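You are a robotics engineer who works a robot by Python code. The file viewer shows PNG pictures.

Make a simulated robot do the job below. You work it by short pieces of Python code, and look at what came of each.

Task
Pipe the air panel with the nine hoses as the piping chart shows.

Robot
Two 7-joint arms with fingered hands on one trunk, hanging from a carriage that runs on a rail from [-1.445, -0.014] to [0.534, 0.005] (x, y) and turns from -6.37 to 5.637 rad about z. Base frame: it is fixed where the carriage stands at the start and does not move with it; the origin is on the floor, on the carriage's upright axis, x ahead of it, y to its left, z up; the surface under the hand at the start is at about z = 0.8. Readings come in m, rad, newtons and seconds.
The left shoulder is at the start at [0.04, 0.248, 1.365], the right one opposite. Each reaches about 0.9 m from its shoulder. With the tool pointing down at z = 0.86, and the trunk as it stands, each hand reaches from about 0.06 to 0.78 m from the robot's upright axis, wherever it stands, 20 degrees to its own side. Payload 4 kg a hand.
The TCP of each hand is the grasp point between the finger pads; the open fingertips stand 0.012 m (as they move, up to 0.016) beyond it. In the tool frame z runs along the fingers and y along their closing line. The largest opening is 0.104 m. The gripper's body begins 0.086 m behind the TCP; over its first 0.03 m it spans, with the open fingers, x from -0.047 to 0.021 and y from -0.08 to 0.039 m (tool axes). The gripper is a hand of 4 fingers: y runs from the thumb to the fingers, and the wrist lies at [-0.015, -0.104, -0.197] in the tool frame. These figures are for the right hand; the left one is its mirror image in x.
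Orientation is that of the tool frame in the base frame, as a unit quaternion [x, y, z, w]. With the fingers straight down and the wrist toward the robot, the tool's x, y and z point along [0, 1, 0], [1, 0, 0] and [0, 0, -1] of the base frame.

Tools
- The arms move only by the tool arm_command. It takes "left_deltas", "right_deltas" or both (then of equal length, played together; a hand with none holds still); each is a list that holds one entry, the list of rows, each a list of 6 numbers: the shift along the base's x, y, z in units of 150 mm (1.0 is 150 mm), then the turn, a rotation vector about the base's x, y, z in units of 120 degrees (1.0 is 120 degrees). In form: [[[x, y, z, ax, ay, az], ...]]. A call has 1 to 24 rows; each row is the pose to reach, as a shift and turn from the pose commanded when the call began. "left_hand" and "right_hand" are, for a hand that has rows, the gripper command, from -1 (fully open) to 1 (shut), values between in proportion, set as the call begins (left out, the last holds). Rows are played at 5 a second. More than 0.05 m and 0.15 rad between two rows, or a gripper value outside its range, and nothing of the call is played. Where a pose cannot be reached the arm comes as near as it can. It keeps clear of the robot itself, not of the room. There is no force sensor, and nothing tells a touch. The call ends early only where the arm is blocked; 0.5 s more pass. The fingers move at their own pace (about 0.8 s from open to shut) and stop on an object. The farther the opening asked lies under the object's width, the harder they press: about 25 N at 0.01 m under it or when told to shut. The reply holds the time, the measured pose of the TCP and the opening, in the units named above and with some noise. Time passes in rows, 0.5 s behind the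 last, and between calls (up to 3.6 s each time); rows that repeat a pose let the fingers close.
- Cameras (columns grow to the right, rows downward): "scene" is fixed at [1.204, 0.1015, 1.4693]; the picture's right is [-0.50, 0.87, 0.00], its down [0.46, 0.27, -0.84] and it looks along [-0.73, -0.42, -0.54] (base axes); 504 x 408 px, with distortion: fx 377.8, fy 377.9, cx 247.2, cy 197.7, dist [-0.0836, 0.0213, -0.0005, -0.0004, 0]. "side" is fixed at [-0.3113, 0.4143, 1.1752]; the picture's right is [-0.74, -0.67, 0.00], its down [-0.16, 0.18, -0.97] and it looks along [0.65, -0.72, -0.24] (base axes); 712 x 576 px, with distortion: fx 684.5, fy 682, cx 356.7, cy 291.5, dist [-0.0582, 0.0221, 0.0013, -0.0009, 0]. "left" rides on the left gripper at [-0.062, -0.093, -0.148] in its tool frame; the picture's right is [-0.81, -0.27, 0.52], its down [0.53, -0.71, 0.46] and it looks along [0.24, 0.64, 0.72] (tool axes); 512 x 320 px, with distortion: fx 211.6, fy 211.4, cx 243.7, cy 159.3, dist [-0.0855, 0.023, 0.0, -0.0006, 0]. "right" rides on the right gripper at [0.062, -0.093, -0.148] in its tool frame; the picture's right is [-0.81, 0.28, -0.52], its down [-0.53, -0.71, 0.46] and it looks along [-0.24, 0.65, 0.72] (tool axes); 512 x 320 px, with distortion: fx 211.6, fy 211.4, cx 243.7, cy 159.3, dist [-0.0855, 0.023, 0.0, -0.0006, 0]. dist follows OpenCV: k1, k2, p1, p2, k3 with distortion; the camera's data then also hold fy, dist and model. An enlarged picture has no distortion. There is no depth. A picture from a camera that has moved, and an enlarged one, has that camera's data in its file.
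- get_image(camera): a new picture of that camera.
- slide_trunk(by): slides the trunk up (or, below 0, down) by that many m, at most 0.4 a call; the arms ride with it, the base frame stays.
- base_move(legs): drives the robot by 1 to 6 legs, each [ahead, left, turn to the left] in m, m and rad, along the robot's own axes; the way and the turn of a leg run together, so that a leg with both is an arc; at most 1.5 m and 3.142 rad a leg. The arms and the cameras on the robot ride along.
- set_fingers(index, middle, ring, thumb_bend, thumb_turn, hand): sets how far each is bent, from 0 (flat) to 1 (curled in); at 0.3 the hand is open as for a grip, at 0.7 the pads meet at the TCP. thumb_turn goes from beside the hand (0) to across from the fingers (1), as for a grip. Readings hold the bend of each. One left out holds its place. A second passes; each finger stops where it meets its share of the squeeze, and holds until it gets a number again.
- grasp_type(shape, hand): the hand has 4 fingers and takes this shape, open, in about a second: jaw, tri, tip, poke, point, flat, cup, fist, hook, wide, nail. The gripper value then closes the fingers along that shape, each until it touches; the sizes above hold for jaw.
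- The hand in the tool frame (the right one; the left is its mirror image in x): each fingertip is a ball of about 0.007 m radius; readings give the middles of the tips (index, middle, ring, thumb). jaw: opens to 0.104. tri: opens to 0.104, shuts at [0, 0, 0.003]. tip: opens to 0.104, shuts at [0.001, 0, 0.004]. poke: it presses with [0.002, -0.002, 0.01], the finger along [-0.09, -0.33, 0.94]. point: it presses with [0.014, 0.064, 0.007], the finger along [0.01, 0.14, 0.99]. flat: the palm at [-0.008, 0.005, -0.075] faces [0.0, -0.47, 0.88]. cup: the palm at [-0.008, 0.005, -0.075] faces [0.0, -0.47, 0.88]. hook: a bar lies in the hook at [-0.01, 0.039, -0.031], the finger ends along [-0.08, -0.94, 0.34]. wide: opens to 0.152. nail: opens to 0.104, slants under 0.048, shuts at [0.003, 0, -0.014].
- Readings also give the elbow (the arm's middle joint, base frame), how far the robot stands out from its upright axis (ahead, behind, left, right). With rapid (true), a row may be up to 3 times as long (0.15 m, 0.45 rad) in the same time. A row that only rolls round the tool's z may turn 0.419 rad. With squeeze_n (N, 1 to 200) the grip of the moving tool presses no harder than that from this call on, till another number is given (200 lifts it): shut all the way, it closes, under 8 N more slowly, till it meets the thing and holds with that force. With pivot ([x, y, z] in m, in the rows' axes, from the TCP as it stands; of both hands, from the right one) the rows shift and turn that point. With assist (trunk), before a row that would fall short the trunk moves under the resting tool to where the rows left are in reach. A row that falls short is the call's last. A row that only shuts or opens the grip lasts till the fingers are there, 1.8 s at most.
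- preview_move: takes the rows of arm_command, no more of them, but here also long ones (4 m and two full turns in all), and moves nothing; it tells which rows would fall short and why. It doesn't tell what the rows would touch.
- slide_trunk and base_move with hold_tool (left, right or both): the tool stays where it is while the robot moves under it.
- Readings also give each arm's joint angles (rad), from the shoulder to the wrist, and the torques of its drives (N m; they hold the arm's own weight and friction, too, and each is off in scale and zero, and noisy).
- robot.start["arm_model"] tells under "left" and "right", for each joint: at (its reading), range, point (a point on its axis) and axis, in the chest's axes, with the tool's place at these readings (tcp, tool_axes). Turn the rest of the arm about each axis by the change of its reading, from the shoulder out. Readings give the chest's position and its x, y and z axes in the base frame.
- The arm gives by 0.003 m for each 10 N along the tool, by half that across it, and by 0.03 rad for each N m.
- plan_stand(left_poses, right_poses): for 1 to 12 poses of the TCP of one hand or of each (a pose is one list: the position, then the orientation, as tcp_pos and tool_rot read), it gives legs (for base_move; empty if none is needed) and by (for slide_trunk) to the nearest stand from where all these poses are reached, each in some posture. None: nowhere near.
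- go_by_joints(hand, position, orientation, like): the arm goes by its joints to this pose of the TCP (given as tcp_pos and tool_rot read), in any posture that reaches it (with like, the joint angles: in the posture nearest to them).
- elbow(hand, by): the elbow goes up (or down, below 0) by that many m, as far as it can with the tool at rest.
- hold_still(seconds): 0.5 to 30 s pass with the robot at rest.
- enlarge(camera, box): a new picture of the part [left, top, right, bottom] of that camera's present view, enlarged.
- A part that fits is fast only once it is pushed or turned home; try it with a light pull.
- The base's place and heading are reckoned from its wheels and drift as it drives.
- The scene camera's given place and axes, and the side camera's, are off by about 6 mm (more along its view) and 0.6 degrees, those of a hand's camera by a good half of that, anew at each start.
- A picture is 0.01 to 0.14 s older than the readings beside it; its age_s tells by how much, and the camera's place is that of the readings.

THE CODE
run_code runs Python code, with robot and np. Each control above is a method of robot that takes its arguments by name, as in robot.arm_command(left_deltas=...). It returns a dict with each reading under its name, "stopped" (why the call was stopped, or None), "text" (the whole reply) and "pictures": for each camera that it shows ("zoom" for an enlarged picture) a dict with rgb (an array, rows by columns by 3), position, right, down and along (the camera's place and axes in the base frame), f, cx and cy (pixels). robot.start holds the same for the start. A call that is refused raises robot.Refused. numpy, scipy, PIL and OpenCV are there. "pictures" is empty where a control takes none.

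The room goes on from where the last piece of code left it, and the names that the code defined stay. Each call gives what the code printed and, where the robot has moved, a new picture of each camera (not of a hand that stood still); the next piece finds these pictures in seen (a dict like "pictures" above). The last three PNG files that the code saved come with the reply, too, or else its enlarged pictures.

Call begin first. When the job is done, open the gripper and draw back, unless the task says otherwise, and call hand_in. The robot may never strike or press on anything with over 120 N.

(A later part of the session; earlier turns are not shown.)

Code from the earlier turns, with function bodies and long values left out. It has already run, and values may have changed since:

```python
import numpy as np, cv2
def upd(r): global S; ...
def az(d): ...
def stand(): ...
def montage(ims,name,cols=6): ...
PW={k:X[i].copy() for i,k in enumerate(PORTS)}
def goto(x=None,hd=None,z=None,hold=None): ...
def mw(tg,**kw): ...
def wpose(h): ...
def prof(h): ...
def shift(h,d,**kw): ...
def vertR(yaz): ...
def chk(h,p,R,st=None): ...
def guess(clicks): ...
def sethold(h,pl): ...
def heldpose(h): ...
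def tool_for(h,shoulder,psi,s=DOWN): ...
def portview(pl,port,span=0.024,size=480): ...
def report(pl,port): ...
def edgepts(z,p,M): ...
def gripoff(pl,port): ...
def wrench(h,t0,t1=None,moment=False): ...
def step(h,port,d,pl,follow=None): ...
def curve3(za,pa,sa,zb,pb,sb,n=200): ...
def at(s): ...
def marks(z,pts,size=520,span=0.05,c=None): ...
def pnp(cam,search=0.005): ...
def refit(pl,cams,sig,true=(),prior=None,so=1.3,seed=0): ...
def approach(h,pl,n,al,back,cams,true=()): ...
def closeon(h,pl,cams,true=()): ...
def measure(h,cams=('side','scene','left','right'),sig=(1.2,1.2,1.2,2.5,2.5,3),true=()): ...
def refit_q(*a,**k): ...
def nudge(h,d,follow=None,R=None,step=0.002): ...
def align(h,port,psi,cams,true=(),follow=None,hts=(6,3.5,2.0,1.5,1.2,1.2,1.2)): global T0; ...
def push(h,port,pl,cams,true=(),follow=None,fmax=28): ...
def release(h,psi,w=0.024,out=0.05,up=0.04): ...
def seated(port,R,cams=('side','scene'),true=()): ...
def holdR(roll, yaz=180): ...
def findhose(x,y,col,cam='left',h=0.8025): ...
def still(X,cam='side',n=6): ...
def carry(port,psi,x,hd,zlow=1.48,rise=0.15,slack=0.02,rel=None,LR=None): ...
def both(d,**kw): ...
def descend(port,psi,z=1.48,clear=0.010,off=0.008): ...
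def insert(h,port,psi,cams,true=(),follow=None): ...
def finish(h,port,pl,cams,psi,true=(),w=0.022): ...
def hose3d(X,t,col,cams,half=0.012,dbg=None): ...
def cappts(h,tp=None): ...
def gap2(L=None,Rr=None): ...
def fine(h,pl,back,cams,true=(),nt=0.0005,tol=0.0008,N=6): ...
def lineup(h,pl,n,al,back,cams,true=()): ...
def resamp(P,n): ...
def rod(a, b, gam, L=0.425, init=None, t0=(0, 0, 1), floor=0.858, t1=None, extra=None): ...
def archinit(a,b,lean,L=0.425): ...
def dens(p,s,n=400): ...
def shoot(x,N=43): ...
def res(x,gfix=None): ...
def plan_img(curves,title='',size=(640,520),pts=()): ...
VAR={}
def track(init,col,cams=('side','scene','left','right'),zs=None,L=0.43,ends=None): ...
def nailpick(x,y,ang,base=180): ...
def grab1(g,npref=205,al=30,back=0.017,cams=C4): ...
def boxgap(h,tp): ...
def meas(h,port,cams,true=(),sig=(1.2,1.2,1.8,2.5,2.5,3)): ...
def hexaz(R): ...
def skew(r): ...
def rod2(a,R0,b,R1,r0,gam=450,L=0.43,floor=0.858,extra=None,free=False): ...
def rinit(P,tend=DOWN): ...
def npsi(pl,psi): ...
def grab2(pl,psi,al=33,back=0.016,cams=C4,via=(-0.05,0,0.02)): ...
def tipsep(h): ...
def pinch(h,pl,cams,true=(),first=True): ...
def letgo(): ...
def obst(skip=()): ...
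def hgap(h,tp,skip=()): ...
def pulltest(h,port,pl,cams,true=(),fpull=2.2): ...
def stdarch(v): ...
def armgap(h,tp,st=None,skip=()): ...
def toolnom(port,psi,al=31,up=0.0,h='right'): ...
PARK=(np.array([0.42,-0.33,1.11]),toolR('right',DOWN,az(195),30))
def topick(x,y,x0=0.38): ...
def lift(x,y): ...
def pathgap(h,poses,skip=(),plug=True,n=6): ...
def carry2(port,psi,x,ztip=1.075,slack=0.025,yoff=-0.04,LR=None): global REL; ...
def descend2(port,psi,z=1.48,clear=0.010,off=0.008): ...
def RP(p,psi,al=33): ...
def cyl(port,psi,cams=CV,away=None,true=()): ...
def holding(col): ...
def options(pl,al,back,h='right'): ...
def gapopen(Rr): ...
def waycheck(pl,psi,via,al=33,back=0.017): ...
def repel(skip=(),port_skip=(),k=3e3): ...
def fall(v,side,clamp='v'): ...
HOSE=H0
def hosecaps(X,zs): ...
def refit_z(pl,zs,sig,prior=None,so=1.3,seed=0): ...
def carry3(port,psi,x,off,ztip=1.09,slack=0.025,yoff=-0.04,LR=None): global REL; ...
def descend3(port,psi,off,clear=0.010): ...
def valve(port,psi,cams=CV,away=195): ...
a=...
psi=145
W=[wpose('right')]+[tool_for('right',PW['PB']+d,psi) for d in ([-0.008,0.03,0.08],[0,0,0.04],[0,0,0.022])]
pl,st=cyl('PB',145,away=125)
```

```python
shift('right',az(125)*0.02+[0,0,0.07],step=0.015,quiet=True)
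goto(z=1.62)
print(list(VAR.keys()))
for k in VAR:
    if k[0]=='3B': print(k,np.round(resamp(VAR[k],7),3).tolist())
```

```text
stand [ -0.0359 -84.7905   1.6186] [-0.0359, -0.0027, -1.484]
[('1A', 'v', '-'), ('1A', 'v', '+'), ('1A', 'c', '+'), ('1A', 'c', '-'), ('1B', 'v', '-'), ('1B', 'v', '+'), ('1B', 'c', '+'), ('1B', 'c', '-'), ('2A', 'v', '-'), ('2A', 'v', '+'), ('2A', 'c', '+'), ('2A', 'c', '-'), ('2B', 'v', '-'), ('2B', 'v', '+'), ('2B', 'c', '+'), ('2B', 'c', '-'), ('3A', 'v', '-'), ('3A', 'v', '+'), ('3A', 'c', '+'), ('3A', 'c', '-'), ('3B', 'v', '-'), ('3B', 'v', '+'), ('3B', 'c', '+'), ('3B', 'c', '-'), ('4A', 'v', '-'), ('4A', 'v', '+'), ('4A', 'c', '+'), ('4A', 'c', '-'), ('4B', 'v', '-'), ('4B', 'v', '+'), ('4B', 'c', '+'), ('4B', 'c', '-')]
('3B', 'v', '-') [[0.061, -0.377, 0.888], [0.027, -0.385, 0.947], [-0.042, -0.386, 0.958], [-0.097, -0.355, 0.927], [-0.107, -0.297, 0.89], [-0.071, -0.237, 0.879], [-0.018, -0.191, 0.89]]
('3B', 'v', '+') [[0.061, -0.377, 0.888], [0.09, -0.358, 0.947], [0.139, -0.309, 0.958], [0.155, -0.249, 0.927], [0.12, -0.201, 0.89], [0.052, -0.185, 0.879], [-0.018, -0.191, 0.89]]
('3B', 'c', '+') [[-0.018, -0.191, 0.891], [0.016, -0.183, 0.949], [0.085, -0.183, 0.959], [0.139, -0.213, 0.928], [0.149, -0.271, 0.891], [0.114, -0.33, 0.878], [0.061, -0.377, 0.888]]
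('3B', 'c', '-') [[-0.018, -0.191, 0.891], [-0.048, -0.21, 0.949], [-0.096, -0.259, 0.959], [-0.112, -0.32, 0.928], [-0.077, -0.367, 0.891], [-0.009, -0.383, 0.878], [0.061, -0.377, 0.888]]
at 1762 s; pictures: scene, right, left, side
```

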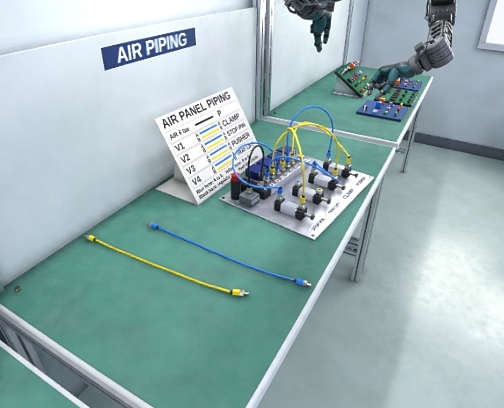

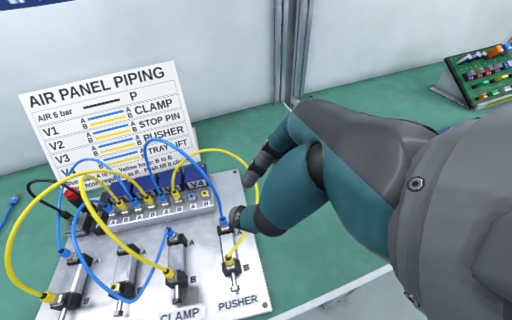

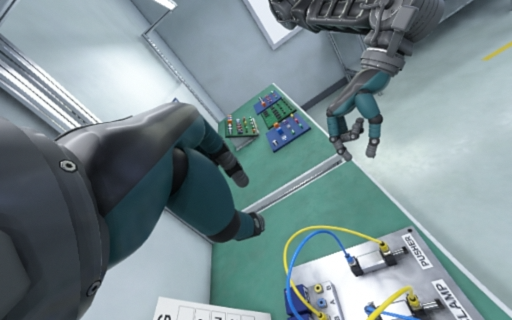

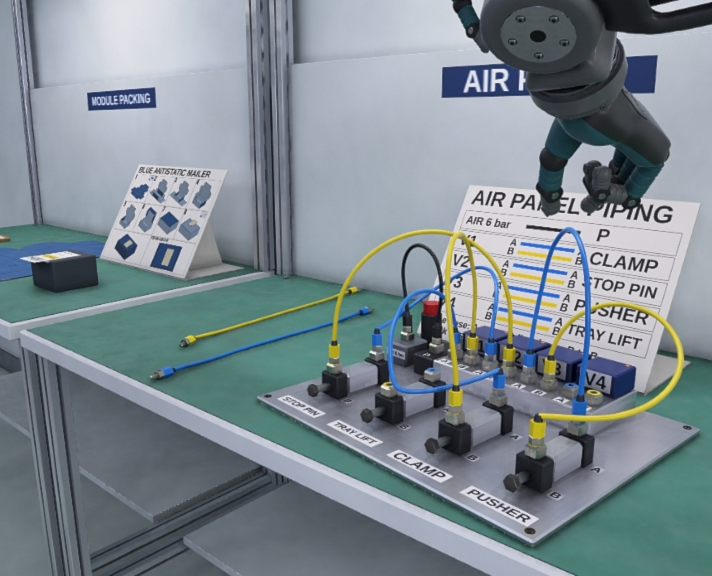

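```python
P,ims=track(VAR['3B','v','-'],'B');HOSE['3B']=P;print(P[::2].round(3).tolist())
P2,ims2=track(HOSE['3A'],'A');print(np.abs(P2-HOSE['3A']).max());HOSE['3A']=P2
montage([cv2.resize(i,(480,360)) for i in ims+ims2],'a.png',4)
for port in('4A','4B'):
    for psi in range(90,300,15):
        print(port,psi,[hgap('right',toolnom(port,psi,up=u)) for u in (0,0.05)])
```

```text
[[0.061, -0.377, 0.888], [0.048, -0.383, 0.922], [0.025, -0.39, 0.948], [-0.008, -0.393, 0.963], [-0.044, -0.389, 0.965], [-0.077, -0.375, 0.957], [-0.101, -0.351, 0.945], [-0.114, -0.321, 0.93], [-0.113, -0.291, 0.911], [-0.099, -0.262, 0.895], [-0.076, -0.234, 0.887], [-0.048, -0.211, 0.886], [-0.018, -0.191, 0.89]]
0.005031988783988698
4A 90 [{'hose1B': (-41, 15), 'plug3B': (-2, 3), 'hose3B': (3, 4)}, {'hose1B': (-13, 15), 'hose3B': (-1, 3), 'hose3A': (25, 13)}]
4A 105 [{'hose1B': (-19, 15), 'plug3B': (1, 3), 'hose3B': (11, 3)}, {'hose3B': (4, 3), 'hose1B': (8, 15), 'hose3A': (21, 13)}]
4A 120 [{'plug3B': (5, 3), 'hose1B': (15, 15), 'hose3B': (16, 3)}, {'hose3B': (7, 2), 'hose3A': (12, 13), 'plug3B': (29, 3)}]
4A 135 [{'hose3A': (-3, 15), 'plug3B': (10, 3), 'hose3B': (14, 12)}, {'hose3A': (-3, 13), 'hose3B': (-1, 2), 'plug3B': (31, 3)}]
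4A 150 [{'hose3A': (-33, 15), 'hose3B': (5, 12), 'plug3B': (15, 3)}, {'hose3A': (-15, 15), 'hose3B': (-9, 2), 'plug3B': (34, 3)}]
4A 165 [{'hose3A': (-30, 15), 'hose3B': (-2, 12), 'plug3B': (20, 3)}, {'hose3A': (-11, 15), 'hose3B': (-9, 8), 'plug3B': (37, 3)}]
4A 180 [{'hose3A': (-8, 17), 'hose3B': (-7, 12), 'plug3B': (20, 0)}, {'hose3B': (-3, 11), 'hose3A': (9, 15), 'plug3B': (37, 0)}]
4A 195 [{'hose3A': (-16, 16), 'hose3B': (-10, 12), 'plug3B': (16, 0)}, {'hose3B': (1, 7), 'hose3A': (20, 16), 'plug3B': (34, 0)}]
4A 210 [{'hose3B': (-17, 14), 'hose3A': (9, 16), 'plug3B': (11, 0)}, {'hose3B': (-4, 6), 'hose3A': (30, 16), 'plug3B': (31, 0)}]
4A 225 [{'hose3B': (-14, 12), 'plug3B': (7, 0), 'hose3A': (34, 16)}, {'hose3B': (-7, 6), 'plug3B': (29, 0), 'hose3A': (37, 1)}]
4A 240 [{'hose3B': (-9, 5), 'plug3B': (3, 0), 'plug3A': (31, 1)}, {'hose3B': (-8, 0), 'plug3B': (27, 0), 'hose3A': (30, 2)}]
4A 255 [{'plug3B': (-3, 1), 'hose3B': (-1, 5), 'plug3A': (26, 1)}, {'hose3B': (-13, 5), 'hose3A': (22, 2), 'plug3B': (26, 0)}]
4A 270 [{'plug3B': (-8, 1), 'hose3B': (-5, 1), 'hose3A': (21, 2)}, {'hose3B': (-13, 5), 'hose3A': (15, 2), 'plug3B': (26, 0)}]
4A 285 [{'hose3B': (-9, 1), 'plug3B': (-8, 1), 'hose3A': (11, 12)}, {'hose3B': (-4, 5), 'hose3A': (5, 12), 'plug3B': (27, 0)}]
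4B 90 [{'hose1B': (-15, 15), 'hose3A': (10, 13), 'hose3B': (22, 5)}, {'hose3A': (7, 13), 'hose1B': (10, 15), 'hose3B': (19, 4)}]
4B 105 [{'hose3A': (9, 13), 'hose1B': (10, 15), 'plug3B': (31, 4)}, {'hose3A': (0, 13), 'hose3B': (16, 2), 'hose1B': (35, 15)}]
4B 120 [{'hose3A': (-2, 15), 'hose3B': (22, 12), 'plug3B': (36, 3)}, {'hose3A': (-11, 13), 'hose3B': (8, 2), 'plug3B': (49, 3)}]
4B 135 [{'hose3A': (-23, 15), 'hose3B': (11, 12), 'plug3B': (40, 3)}, {'hose3A': (-19, 12), 'hose3B': (0, 2), 'plug3B': (52, 3)}]
4B 150 [{'hose3A': (-22, 15), 'hose3B': (2, 12), 'plugPA': (43, 5)}, {'hose3B': (-7, 2), 'hose3A': (0, 15), 'plug3B': (56, 3)}]
4B 165 [{'hose3B': (-3, 12), 'hose3A': (-3, 16), 'plugPA': (42, 5)}, {'hose3B': (-10, 11), 'hose3A': (17, 15), 'plug3B': (60, 3)}]
4B 180 [{'hose3B': (-11, 13), 'hose3A': (-7, 16), 'plugPA': (46, 5)}, {'hose3B': (-4, 2), 'hose3A': (28, 16), 'plug3B': (60, 0)}]
4B 195 [{'hose3B': (-17, 14), 'hose3A': (13, 16), 'plug3B': (45, 0)}, {'hose3B': (-1, 2), 'hose3A': (39, 16), 'plug3B': (56, 0)}]
4B 210 [{'hose3B': (-17, 12), 'hose3A': (35, 16), 'plug3B': (41, 0)}, {'hose3B': (-4, 9), 'plug3B': (53, 0), 'hose3A': (54, 16)}]
4B 225 [{'hose3B': (-12, 5), 'plug3B': (37, 0), 'hose3A': (58, 16)}, {'hose3B': (-3, 6), 'plug3B': (49, 0), 'hose3A': (68, 2)}]
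4B 240 [{'hose3B': (-9, 5), 'plug3B': (31, 1), 'plug3A': (61, 1)}, {'hose3B': (-6, 1), 'plug3B': (47, 0), 'hose3A': (59, 2)}]
4B 255 [{'hose3B': (0, 5), 'plug3B': (26, 1), 'plug3A': (57, 1)}, {'hose3B': (-14, 5), 'plug3B': (46, 0), 'hose3A': (52, 2)}]
4B 270 [{'hose3B': (-2, 12), 'plug3B': (21, 8), 'plug3A': (49, 8)}, {'hose3B': (-13, 5), 'hose3A': (41, 12), 'plug3B': (46, 0)}]
4B 285 [{'hose3B': (-8, 12), 'plug3B': (13, 8), 'hose3A': (38, 14)}, {'hose3B': (-8, 7), 'hose3A': (29, 12), 'plug3B': (47, 0)}]
at 1762 s; pictures: a.png
```

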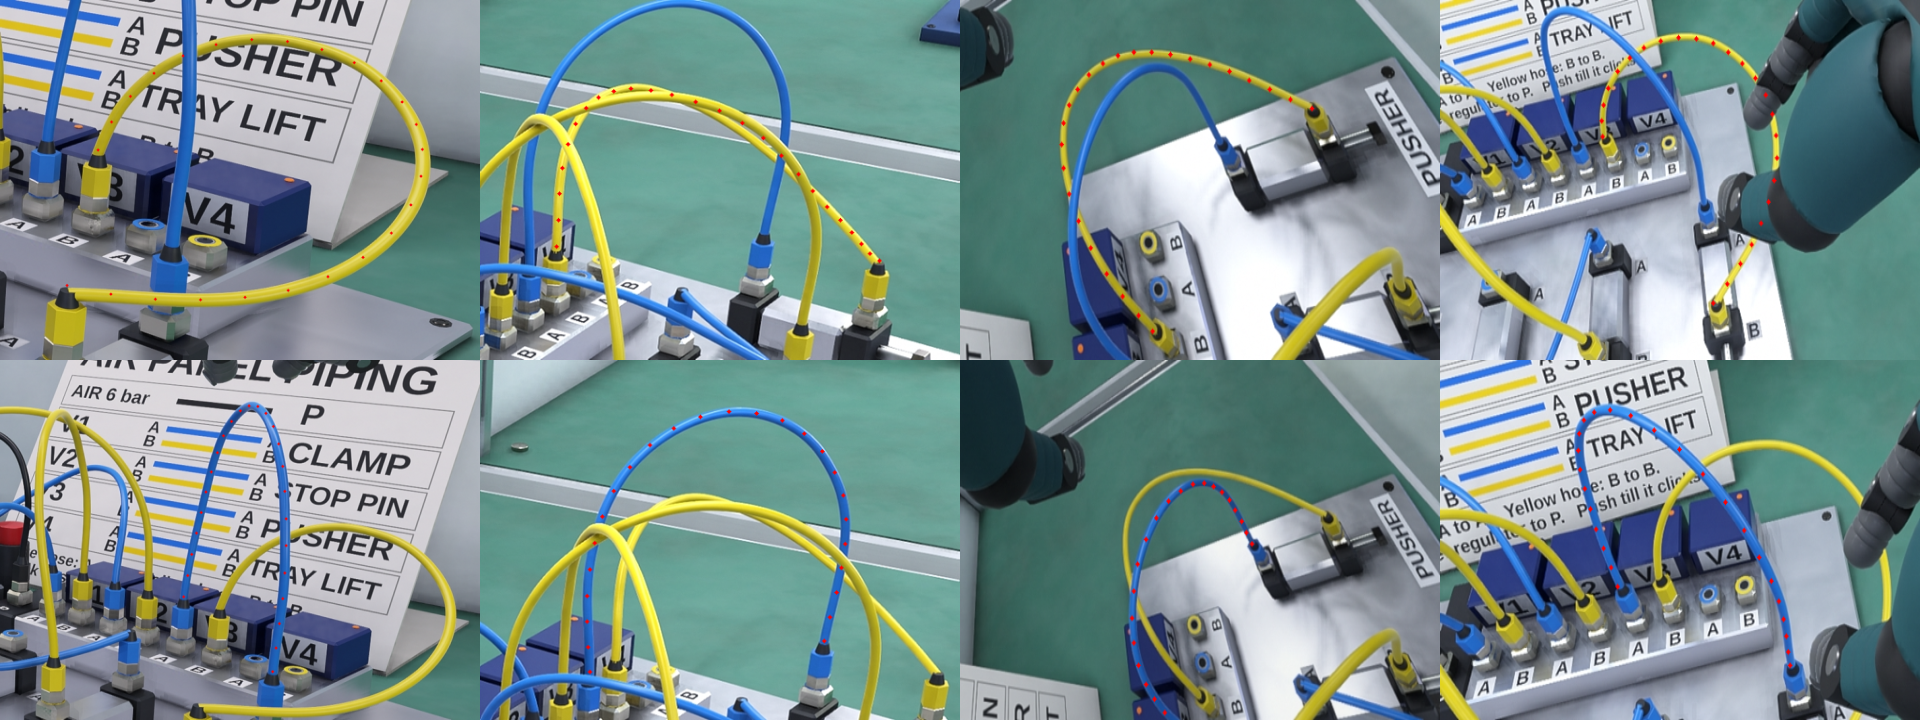

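```python
for port in('TA','TB'):
    for psi in range(75,250,10):
        print(port,psi,hgap('right',toolnom(port,psi)))
for k in('1A','1B','2B'): print(k,resamp(HOSE[k],11).round(3).tolist())
```

```text
TA 75 {'hose2B': (-16, 15), 'hose1A': (-7, 5), 'plugSA': (57, 5)}
TA 85 {'hose1A': (-10, 5), 'hose2B': (1, 15), 'hose1B': (57, 13)}
TA 95 {'hose1A': (-14, 5), 'hose2B': (4, 16), 'hose1B': (47, 13)}
TA 105 {'hose1A': (-15, 5), 'hose2B': (9, 16), 'hose1B': (40, 13)}
TA 115 {'hose1A': (-12, 5), 'hose2B': (20, 16), 'hose1B': (37, 13)}
TA 125 {'hose1A': (-6, 5), 'hose2B': (33, 16), 'hose1B': (36, 13)}
TA 135 {'hose1A': (1, 5), 'hose1B': (24, 15), 'plugCA': (41, 11)}
TA 145 {'hose1B': (5, 15), 'hose1A': (7, 5), 'plugCA': (37, 11)}
TA 155 {'hose1B': (-15, 15), 'hose1A': (13, 5), 'plugCA': (36, 13)}
TA 165 {'hose1B': (-33, 15), 'hose1A': (20, 5), 'plugCA': (38, 13)}
TA 175 {'hose1B': (-35, 15), 'hose1A': (27, 5), 'hose2B': (43, 14)}
TA 185 {'hose1B': (-17, 15), 'hose2B': (33, 14), 'hose1A': (35, 5)}
TA 195 {'hose1B': (-5, 17), 'hose2B': (24, 13), 'hose3A': (40, 13)}
TA 205 {'hose1B': (-8, 16), 'hose2B': (14, 13), 'hose3A': (18, 15)}
TA 215 {'hose1B': (-8, 16), 'hose3A': (-1, 15), 'hose2B': (10, 13)}
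TA 225 {'hose3A': (-14, 15), 'hose1B': (4, 16), 'hose2B': (10, 13)}
TA 235 {'hose3A': (-24, 15), 'hose2B': (6, 13), 'hose1B': (8, 13)}
TA 245 {'hose3A': (-36, 15), 'hose2B': (-1, 13), 'hose1B': (-1, 13)}
TB 75 {'hose1A': (-8, 8), 'hose2B': (35, 16), 'plugSB': (57, 5)}
TB 85 {'hose1A': (-9, 7), 'hose2B': (48, 16), 'hose1B': (62, 12)}
TB 95 {'hose1A': (-8, 7), 'hose1B': (54, 12), 'plugCB': (59, 8)}
TB 105 {'hose1A': (-7, 7), 'hose1B': (47, 12), 'plugCB': (55, 8)}
TB 115 {'hose1A': (-8, 6), 'hose1B': (37, 14), 'plugCB': (52, 8)}
TB 125 {'hose1A': (-7, 6), 'hose1B': (28, 14), 'plugCB': (47, 11)}
TB 135 {'hose1A': (-4, 10), 'hose1B': (19, 13), 'plugCB': (41, 11)}
TB 145 {'hose1A': (-1, 10), 'hose1B': (10, 13), 'plugCB': (37, 11)}
TB 155 {'hose1A': (4, 6), 'hose1B': (8, 13), 'plugCB': (36, 13)}
TB 165 {'hose1A': (2, 4), 'hose1B': (6, 13), 'plugCB': (38, 13)}
TB 175 {'hose1A': (-3, 4), 'hose1B': (1, 13), 'plugCB': (43, 13)}
TB 185 {'hose1A': (-9, 4), 'hose1B': (-7, 13), 'plugCB': (47, 13)}
TB 195 {'hose1B': (-15, 13), 'hose1A': (-10, 4), 'plugCB': (51, 13)}
TB 205 {'hose1B': (-18, 14), 'hose1A': (-5, 4), 'plugCB': (55, 13)}
TB 215 {'hose1B': (-14, 15), 'hose1A': (0, 4), 'plugCB': (52, 5)}
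TB 225 {'hose1B': (-9, 15), 'hose1A': (4, 2), 'hose3A': (37, 15)}
TB 235 {'hose1A': (-2, 2), 'hose1B': (1, 15), 'hose3A': (23, 15)}
TB 245 {'hose1A': (-8, 2), 'hose1B': (9, 15), 'hose3A': (15, 15)}
1A [[0.222, -0.397, 0.888], [0.224, -0.378, 0.926], [0.226, -0.344, 0.951], [0.226, -0.302, 0.954], [0.217, -0.261, 0.945], [0.202, -0.226, 0.927], [0.183, -0.196, 0.903], [0.153, -0.184, 0.878], [0.122, -0.211, 0.873], [0.101, -0.248, 0.878], [0.081, -0.284, 0.89]]
1B [[0.19, -0.393, 0.888], [0.188, -0.392, 0.931], [0.186, -0.382, 0.973], [0.18, -0.36, 1.01], [0.169, -0.328, 1.035], [0.153, -0.289, 1.046], [0.136, -0.251, 1.037], [0.119, -0.221, 1.011], [0.106, -0.205, 0.974], [0.096, -0.202, 0.932], [0.091, -0.204, 0.89]]
2B [[0.125, -0.385, 0.888], [0.127, -0.384, 0.931], [0.137, -0.378, 0.973], [0.157, -0.364, 1.008], [0.184, -0.341, 1.031], [0.217, -0.314, 1.038], [0.249, -0.288, 1.028], [0.276, -0.264, 1.005], [0.295, -0.245, 0.972], [0.306, -0.234, 0.932], [0.31, -0.231, 0.889]]
at 1762 s; pictures: none, as the robot has not moved
```

```python
xs=stand()[0];print(gap2((np.array([xs+0.565-0.36,-0.27,1.20]),vertR(180)),(PARK[0]+[xs-0.38,0,0.135],PARK[1])))
topick(0.567,-0.24,x0=0.36)
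```

```text
0.12194941393348005
stand [ -0.0358 -84.7905   1.6347] [-0.0359, -0.0027, -1.484]
left open 0.0168 [[-0.0033, 0.0139, -0.0137], [-0.0034, -0.0164, -0.0159]] dev [0. 0. 0.]
stand [  0.3641 -84.6982   1.5016] [0.3611, 0.0033, -1.477]
left at [ 0.5688 -0.2396  0.8587] err mm [-0.9  0.7 -0.9] deg [ 0.08 -0.08  0.16] open 0.0175
at 1776 s; pictures: scene, right, left, side, a.png
```

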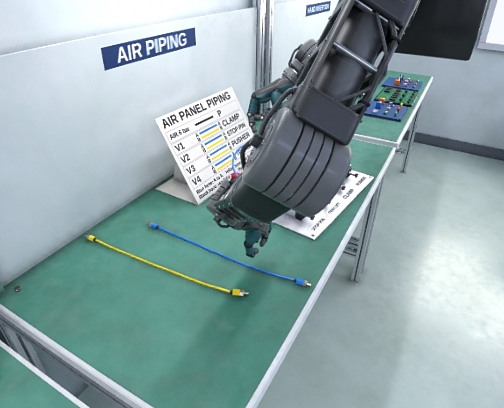

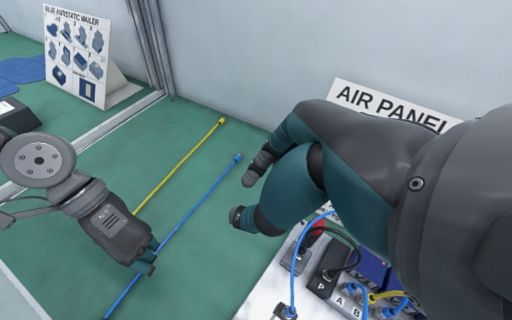

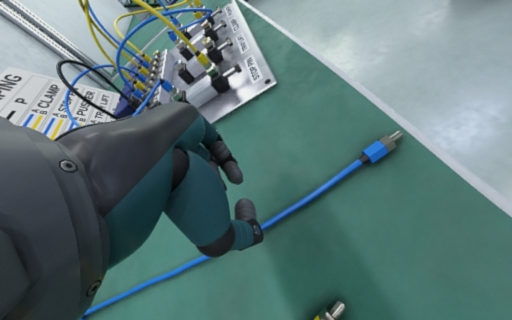

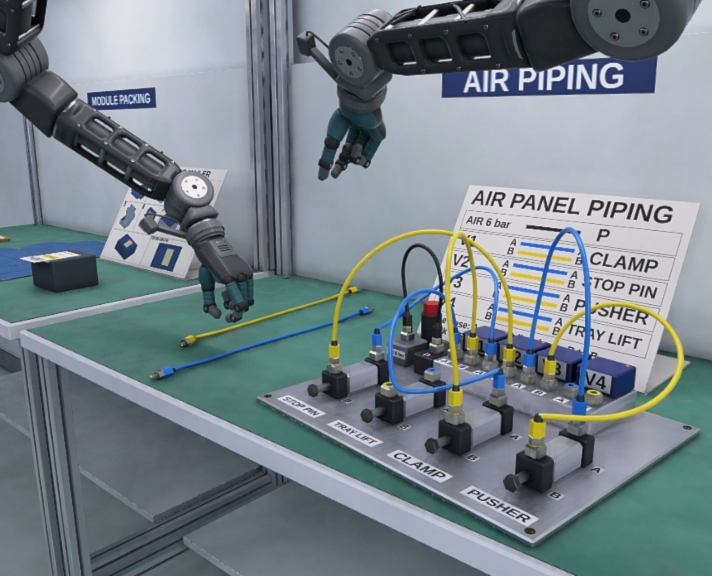

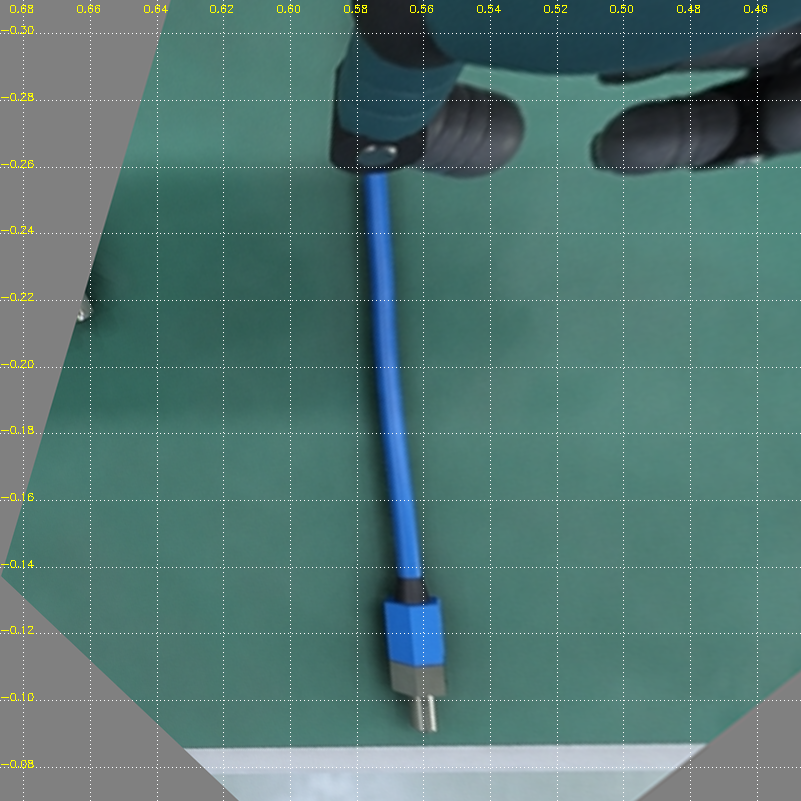

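```python
x,ang=findhose(0.572,-0.24,'A');nailpick(x,-0.24,ang)
if holding('A'): print(lift(x,-0.24))
```

```text
hose x 0.5743 dir -3.7 n 22
left at [ 0.5746 -0.2426  0.7974] err mm [-0.2  0.3 -2.4] deg [ 0.08  0.08 -0.13] open 0.0175
z 0.7952 lag -0.2 [0.3 0.4 1.2]
z 0.7941 lag 0.7 [ 0.2  0.  -0.3]
z 0.7930 lag 1.6 [-1.3  0.6  0.4]
left open 0.0001 [[-0.0042, 0.0031, -0.0132], [-0.0033, -0.0125, -0.015]] dev [ 1.7  1.4 -0.2]
left at [ 0.5741 -0.2436  0.853 ] err mm [-1.4  0.5  0.2] deg [-0.08 -0.08 -0.  ] open 0.0001
[-0.0042, 0.0031, -0.0132] [-0.0022, -0.0131, -0.0151]
hose at nails 0.28
[ 0.5848 -0.2899  1.2435] [-0.0043, 0.0033, -0.0132] [-0.0017, -0.0128, -0.0142]
True
at 1815 s; pictures: scene, left, side, a.png
```

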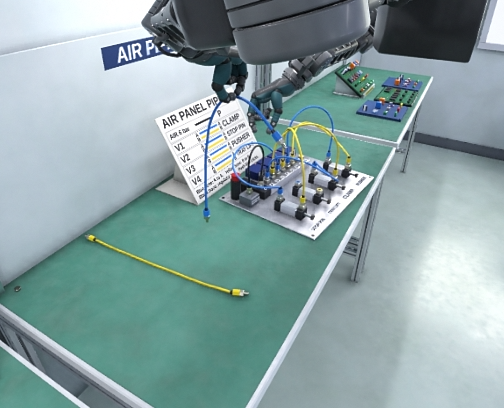

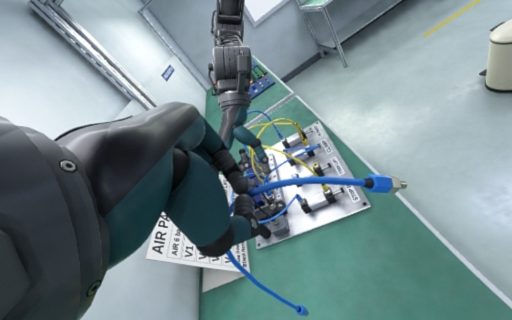

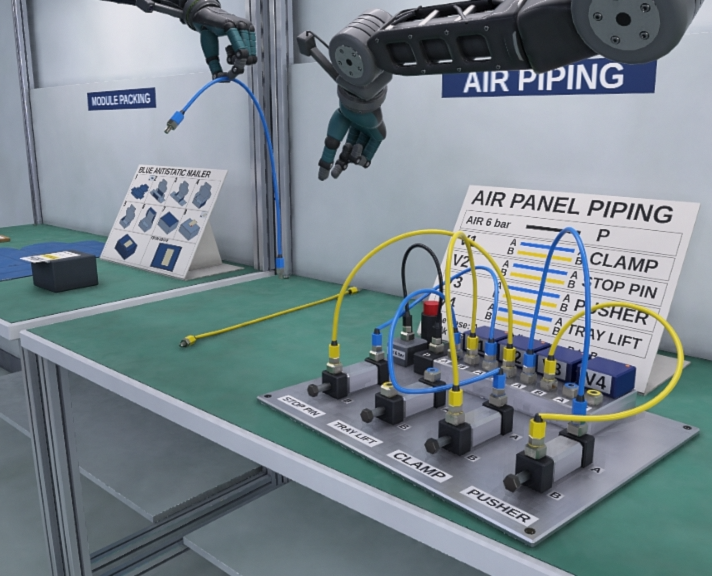

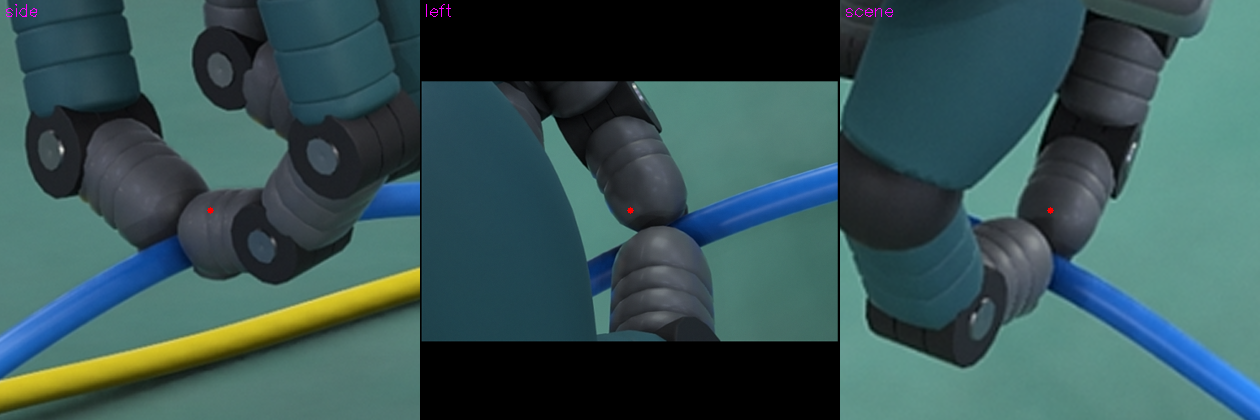

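```python
g=guess({'side':((280,256),(281,281)),'scene':((206,208),(207,223)),'left':((297,306),(308,315))})
pl,ok=grab1(g,npref=205)
```

```text
guess [ 0.5864 -0.3815  0.9027] [ 0.0632 -0.0153 -0.9979] 0.04636150065733107 [0.0017 0.0025 0.0028 0.0004 0.0007 0.0008]
motion px 0
plug [ 0.5864 -0.3811  0.919 ] axis [ 0.0012 -0.0045 -1.    ] [('side', 29.4, [0.0, -0.0]), ('scene', 30.7, [0.0, 0.0]), ('right', 27.6, [0.1, -0.8])]
psi 193.57757508964963
right [ 0.33  0.07 -1.19  1.32 -0.12 -0.67  1.4 ] err 0.0 margin 0.47 elbow [ 0.14 -0.17  1.19]
right at [ 0.5525 -0.3875  0.9371] err mm [ 1.1  2.4 -1.4] deg [-0.09 -0.09 -0.24] open 0.0256
plug [ 0.5869 -0.3811  0.9188] axis [-0.0024 -0.0054 -1.    ] [('side', 28.3, [0.0, -0.0]), ('scene', 29.8, [0.0, 0.0]), ('right', 21.3, [0.1, -0.2])]
plug [ 0.5872 -0.3811  0.9189] axis [-0.001  -0.0076 -1.    ] [('side', 8.1, [0.0, -0.0]), ('scene', 30.4, [-0.0, 0.0]), ('right', 24.2, [-0.9, 0.3])]
plug [ 0.5867 -0.3812  0.9189] axis [-0.0069 -0.0097 -0.9999] [('side', 17.2, [0.0, -0.1]), ('scene', 31.7, [-0.0, 0.0]), ('right', 12.4, [-0.3, 1.7])]
pinch centre rel. shoulder: back 16.6 n -0.2 y 0.3 | alpha 30.2 skew 0.5 roll -2.4
right open 0.009 [[0.0007, 0.011, 0.0036], [-0.0004, -0.0137, 0.0028]] dev [0.2 0.3 0.1]
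right open 0.0077 [[0.0025, 0.0108, 0.0043], [0.0001, -0.0117, 0.0029]] dev [0. 0. 0.]
right open 0.0069 [[0.0003, 0.0096, 0.0038], [0.0001, -0.0117, 0.0029]] dev [-0.1  0.   0. ]
plug [ 0.5863 -0.3825  0.919 ] axis [-0.0461 -0.013  -0.9989] [('side', 12.1, [0.1, -0.0]), ('scene', 16.5, [-0.0, 0.0]), ('right', 3.8, [-0.4, 1.6])]
pinch centre rel. shoulder: back 17.2 n -0.5 y -1.4 | alpha 32.4 skew 0.0 roll -2.1
OK
at 1826 s; pictures: scene, right, side, a.png
```

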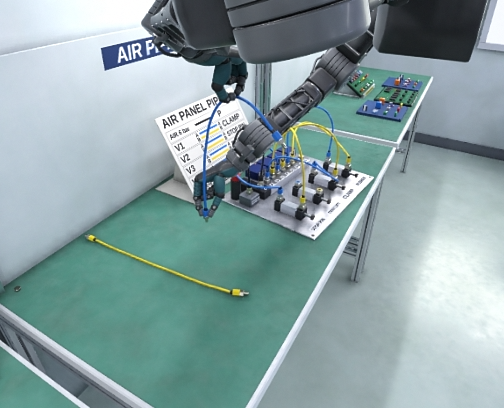

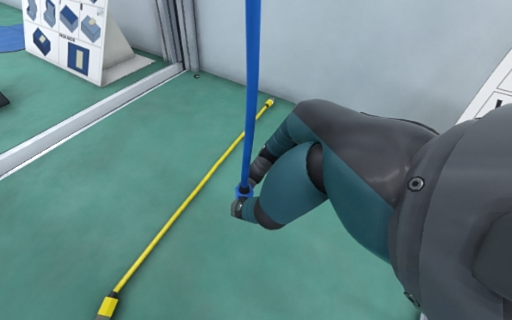

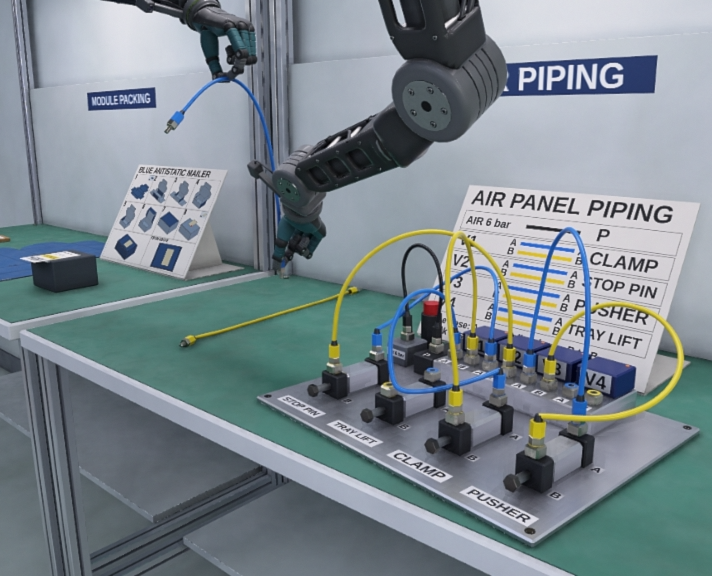

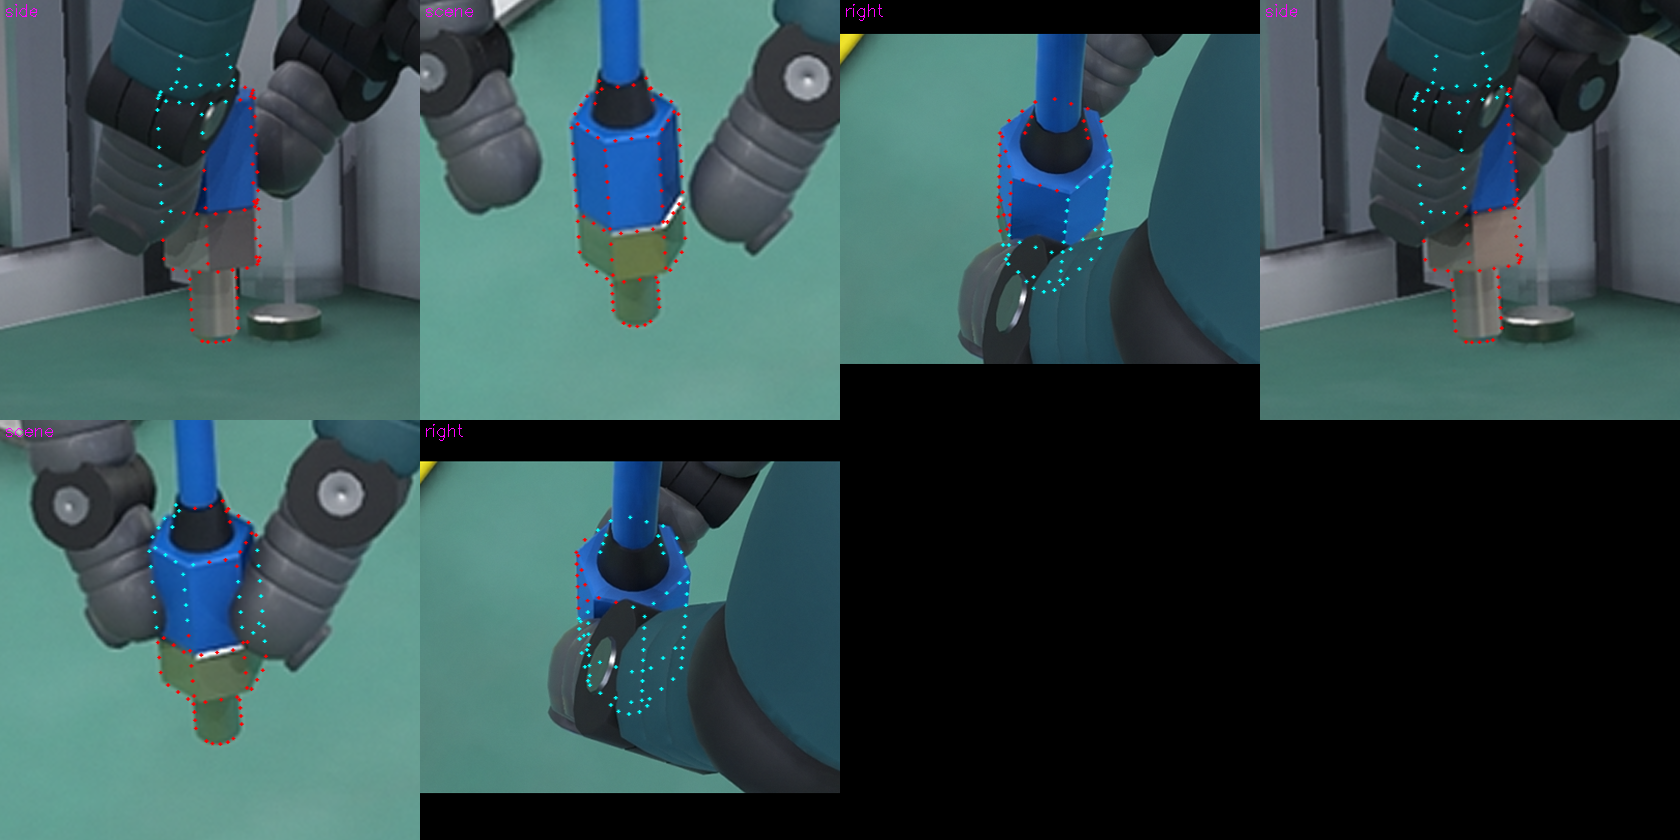

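```python
for psi in (200,210):
  t=tool_for('right',PW['4A']+[0,0,0.012],psi)
  for off in [(0,0),(-0.02,0.01),(-0.04,0.02),(-0.03,0.0),(-0.05,0.03)]:
    print(psi,off)
    for h in (0.2,0.15,0.12,0.09,0.06,0.04): print('    ',h,hgap('right',(t[0]+[*off,h],t[1])))
```

```text
200 (0, 0)
     0.2 {'hose3A': (22, 3), 'hose3B': (116, 0), 'hose2B': (135, 0)}
     0.15 {'hose3A': (14, 4), 'hose3B': (69, 0), 'hose2B': (111, 0)}
     0.12 {'hose3A': (16, 5), 'hose3B': (41, 0), 'hose2B': (99, 0)}
     0.09 {'hose3B': (16, 0), 'hose3A': (30, 5), 'plug3B': (80, 0)}
     0.06 {'hose3B': (-10, 10), 'hose3A': (42, 16), 'plug3B': (52, 0)}
     0.04 {'hose3B': (-5, 9), 'hose3A': (25, 16), 'plug3B': (35, 0)}
200 (-0.02, 0.01)
     0.2 {'hose3A': (26, 3), 'hose3B': (112, 0), 'hose2B': (152, 0)}
     0.15 {'hose3A': (22, 4), 'hose3B': (65, 0), 'hose2B': (129, 0)}
     0.12 {'hose3A': (24, 5), 'hose3B': (38, 0), 'plug3B': (115, 0)}
     0.09 {'hose3B': (14, 11), 'hose3A': (33, 5), 'plug3B': (88, 0)}
     0.06 {'hose3B': (-9, 7), 'hose3A': (46, 5), 'plug3B': (63, 0)}
     0.04 {'hose3B': (-9, 2), 'hose3A': (40, 16), 'plug3B': (49, 0)}
200 (-0.04, 0.02)
     0.2 {'hose3A': (33, 3), 'hose3B': (112, 0), 'hose1B': (169, 3)}
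     0.15 {'hose3A': (30, 4), 'hose3B': (65, 0), 'hose2B': (148, 0)}
     0.12 {'hose3A': (33, 5), 'hose3B': (40, 0), 'plugPA': (123, 3)}
     0.09 {'hose3B': (14, 11), 'hose3A': (35, 5), 'plugPA': (98, 3)}
     0.06 {'hose3B': (-11, 8), 'hose3A': (42, 5), 'plugPA': (76, 3)}
     0.04 {'hose3B': (-6, 8), 'hose3A': (45, 5), 'plugPA': (65, 3)}
200 (-0.03, 0.0)
     0.2 {'hose3A': (37, 3), 'hose3B': (109, 0), 'hose2B': (160, 0)}
     0.15 {'hose3A': (36, 4), 'hose3B': (60, 0), 'hose2B': (138, 0)}
     0.12 {'hose3B': (32, 0), 'hose3A': (38, 5), 'plug3B': (119, 0)}
     0.09 {'hose3B': (7, 0), 'hose3A': (46, 5), 'plug3B': (93, 0)}
     0.06 {'hose3B': (-9, 10), 'hose3A': (58, 5), 'plug3B': (69, 0)}
     0.04 {'hose3B': (-7, 9), 'hose3A': (46, 16), 'plug3B': (57, 0)}
200 (-0.05, 0.03)
     0.2 {'hose3A': (36, 3), 'hose3B': (114, 0), 'hose1B': (174, 3)}
     0.15 {'hose3A': (29, 3), 'hose3B': (69, 0), 'plugPA': (145, 3)}
     0.12 {'hose3A': (34, 4), 'hose3B': (45, 11), 'plugPA': (117, 3)}
     0.09 {'hose3B': (16, 11), 'hose3A': (35, 5), 'plugPA': (92, 3)}
     0.06 {'hose3B': (-7, 11), 'hose3A': (38, 5), 'plugPA': (68, 3)}
     0.04 {'hose3B': (-10, 8), 'hose3A': (39, 5), 'plugPA': (56, 3)}
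210 (0, 0)
     0.2 {'hose3A': (23, 3), 'hose3B': (116, 0), 'hose2B': (134, 0)}
     0.15 {'hose3A': (18, 4), 'hose3B': (69, 0), 'hose2B': (109, 0)}
     0.12 {'hose3A': (23, 5), 'hose3B': (42, 0), 'hose2B': (98, 0)}
     0.09 {'hose3B': (17, 0), 'hose3A': (37, 5), 'plug3B': (79, 0)}
     0.06 {'hose3B': (-10, 10), 'hose3A': (44, 1), 'plug3B': (51, 0)}
     0.04 {'hose3B': (-7, 6), 'hose3A': (34, 16), 'plug3B': (34, 0)}
210 (-0.02, 0.01)
     0.2 {'hose3A': (27, 3), 'hose3B': (113, 0), 'hose2B': (151, 0)}
     0.15 {'hose3A': (26, 4), 'hose3B': (66, 0), 'hose2B': (128, 0)}
     0.12 {'hose3A': (31, 5), 'hose3B': (39, 0), 'plug3B': (115, 0)}
     0.09 {'hose3B': (16, 10), 'hose3A': (40, 5), 'plug3B': (87, 0)}
     0.06 {'hose3B': (-9, 10), 'hose3A': (54, 5), 'plug3B': (62, 0)}
     0.04 {'hose3B': (-9, 2), 'plug3B': (48, 0), 'hose3A': (48, 16)}
210 (-0.04, 0.02)
     0.2 {'hose3A': (35, 3), 'hose3B': (112, 0), 'hose2B': (168, 0)}
     0.15 {'hose3A': (33, 3), 'hose3B': (66, 0), 'hose2B': (147, 0)}
     0.12 {'hose3A': (40, 5), 'hose3B': (41, 0), 'plugPA': (123, 3)}
     0.09 {'hose3B': (14, 11), 'hose3A': (43, 5), 'plugPA': (98, 3)}
     0.06 {'hose3B': (-10, 8), 'hose3A': (50, 5), 'plugPA': (77, 3)}
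     0.04 {'hose3B': (-4, 8), 'hose3A': (52, 5), 'plugPA': (66, 3)}
210 (-0.03, 0.0)
     0.2 {'hose3A': (39, 3), 'hose3B': (110, 0), 'hose2B': (159, 0)}
     0.15 {'hose3A': (40, 3), 'hose3B': (61, 0), 'hose2B': (137, 0)}
     0.12 {'hose3B': (32, 0), 'hose3A': (45, 5), 'plug3B': (118, 0)}
     0.09 {'hose3B': (8, 0), 'hose3A': (53, 5), 'plug3B': (92, 0)}
     0.06 {'hose3B': (-10, 1), 'hose3A': (65, 5), 'plug3B': (69, 0)}
     0.04 {'hose3B': (-8, 6), 'plug3B': (56, 0), 'hose3A': (57, 16)}
210 (-0.05, 0.03)
     0.2 {'hose3A': (38, 3), 'hose3B': (114, 0), 'hose1B': (173, 0)}
     0.15 {'hose3A': (31, 3), 'hose3B': (69, 0), 'plugPA': (145, 3)}
     0.12 {'hose3A': (38, 4), 'hose3B': (44, 11), 'plugPA': (118, 3)}
     0.09 {'hose3B': (14, 11), 'hose3A': (42, 5), 'plugPA': (92, 3)}
     0.06 {'hose3B': (-8, 11), 'hose3A': (45, 5), 'plugPA': (69, 3)}
     0.04 {'hose3B': (-10, 8), 'hose3A': (47, 5), 'plugPA': (57, 3)}
at 1826 s; pictures: none, as the robot has not moved
```

```python
OFF=np.array([-0.04,0.035])
if carry3('4A',210,-0.07,OFF):
    REL=np.array([-0.012,0.075,0.283]);pr,Rr=wpose('right');print(wpose('left')[0]-pr,gap2((pr+REL,wpose('left')[1]),(pr,Rr)))
    mw({'left':(pr+REL,wpose('left')[1])},step=0.01,quiet=True)
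    goto(z=1.48)
    print(hgap('right',wpose('right')))
```

```text
stand [  0.3642 -84.6982   1.6357] [0.3611, 0.0033, -1.477]
along (67, 'hose3A', 'part', 18, 'leg', 0)
stand [ -0.0639 -84.8652   1.6362] [-0.0623, 0.0008, -1.482]
!! SHORT/STOPPED None [('left hand out of reach, approached as far as the arm can', 'row 10 (row 10: joint 4 at its end (1 is at the shoulder); short by 0.008 m and 0.0 rad)')]
right missing [-10.5   6.   -0.1] [0.634, 0.682, -1.573, 1.834, 0.232, -0.463, 1.396]
left missing [-12.6  13.    0.8] [0.62, 1.018, -0.902, 2.513, 1.51, -0.97, -0.45]
right at [-0.0028 -0.3436  1.1208] err mm [0. 0. 0.] deg [0. 0. 0.] open 0.0062
left at [-0.0021 -0.2599  1.3988] err mm [0. 0. 0.] deg [0. 0. 0.] open 0.0001
at 1837 s; pictures: scene, right, left, side
```

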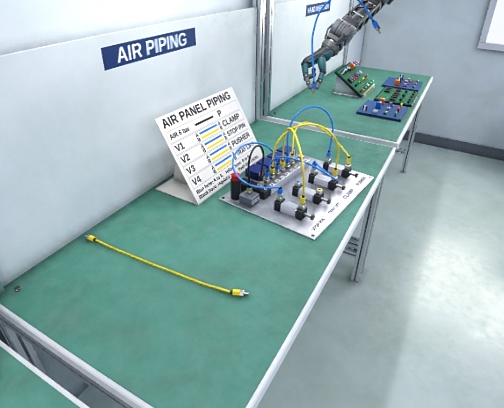

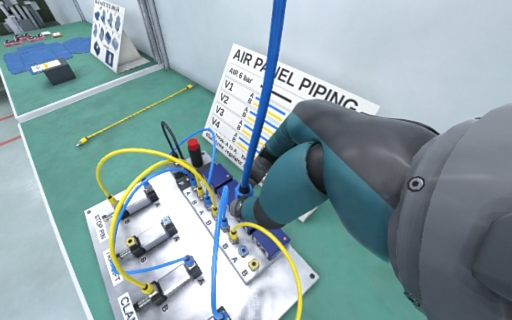

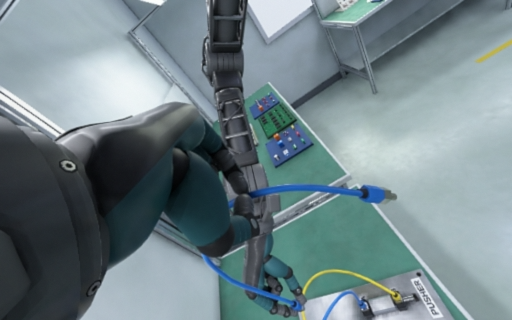

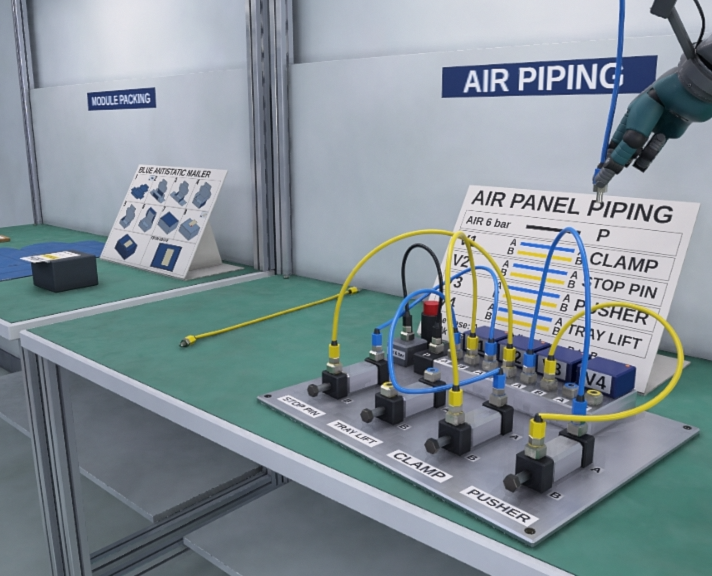

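```python
REL=np.array([-0.010,0.068,0.283]);t=tool_for('right',PW['4A']+[0,0,0.012],210)
pr=wpose('right')[0];LRot=wpose('left')[1]
p1=np.r_[pr[:2]+[-0.004,0],pr[2]-0.02];p2=np.r_[t[0][:2]+OFF,pr[2]-0.045]
for p in(p1,p2):
    chk('left',p+REL,LRot);print(pathgap('right',[wpose('right'),(p,t[1])]))
    ok=mw({'right':(p,t[1]),'left':(p+REL,LRot)},step=0.01,quiet=True)
    if not ok: break
if ok: goto(z=1.525);print(hgap('right',wpose('right')),wpose('right')[0])
```

```text
left [ 0.65  0.94 -0.97  2.44  1.45 -0.97 -0.44] err 0.0 margin 0.07 elbow [ 0.45 -0.14  1.48]
(27, 'hose3A', 'part', 18, 'leg', 0)
left [ 0.59  0.92 -1.01  2.43  1.38 -0.94 -0.46] err 0.0 margin 0.09 elbow [ 0.44 -0.13  1.47]
(20, 'hose3A', 'part', 18, 'leg', 0)
stand [ -0.0641 -84.8652   1.5269] [-0.0649, 0.0008, -1.479]
{'hose3B': (5, 11), 'hose3A': (35, 5), 'plugPA': (83, 3)} [-0.0148 -0.339   0.9652]
at 1843 s; pictures: scene, right, left, side
```

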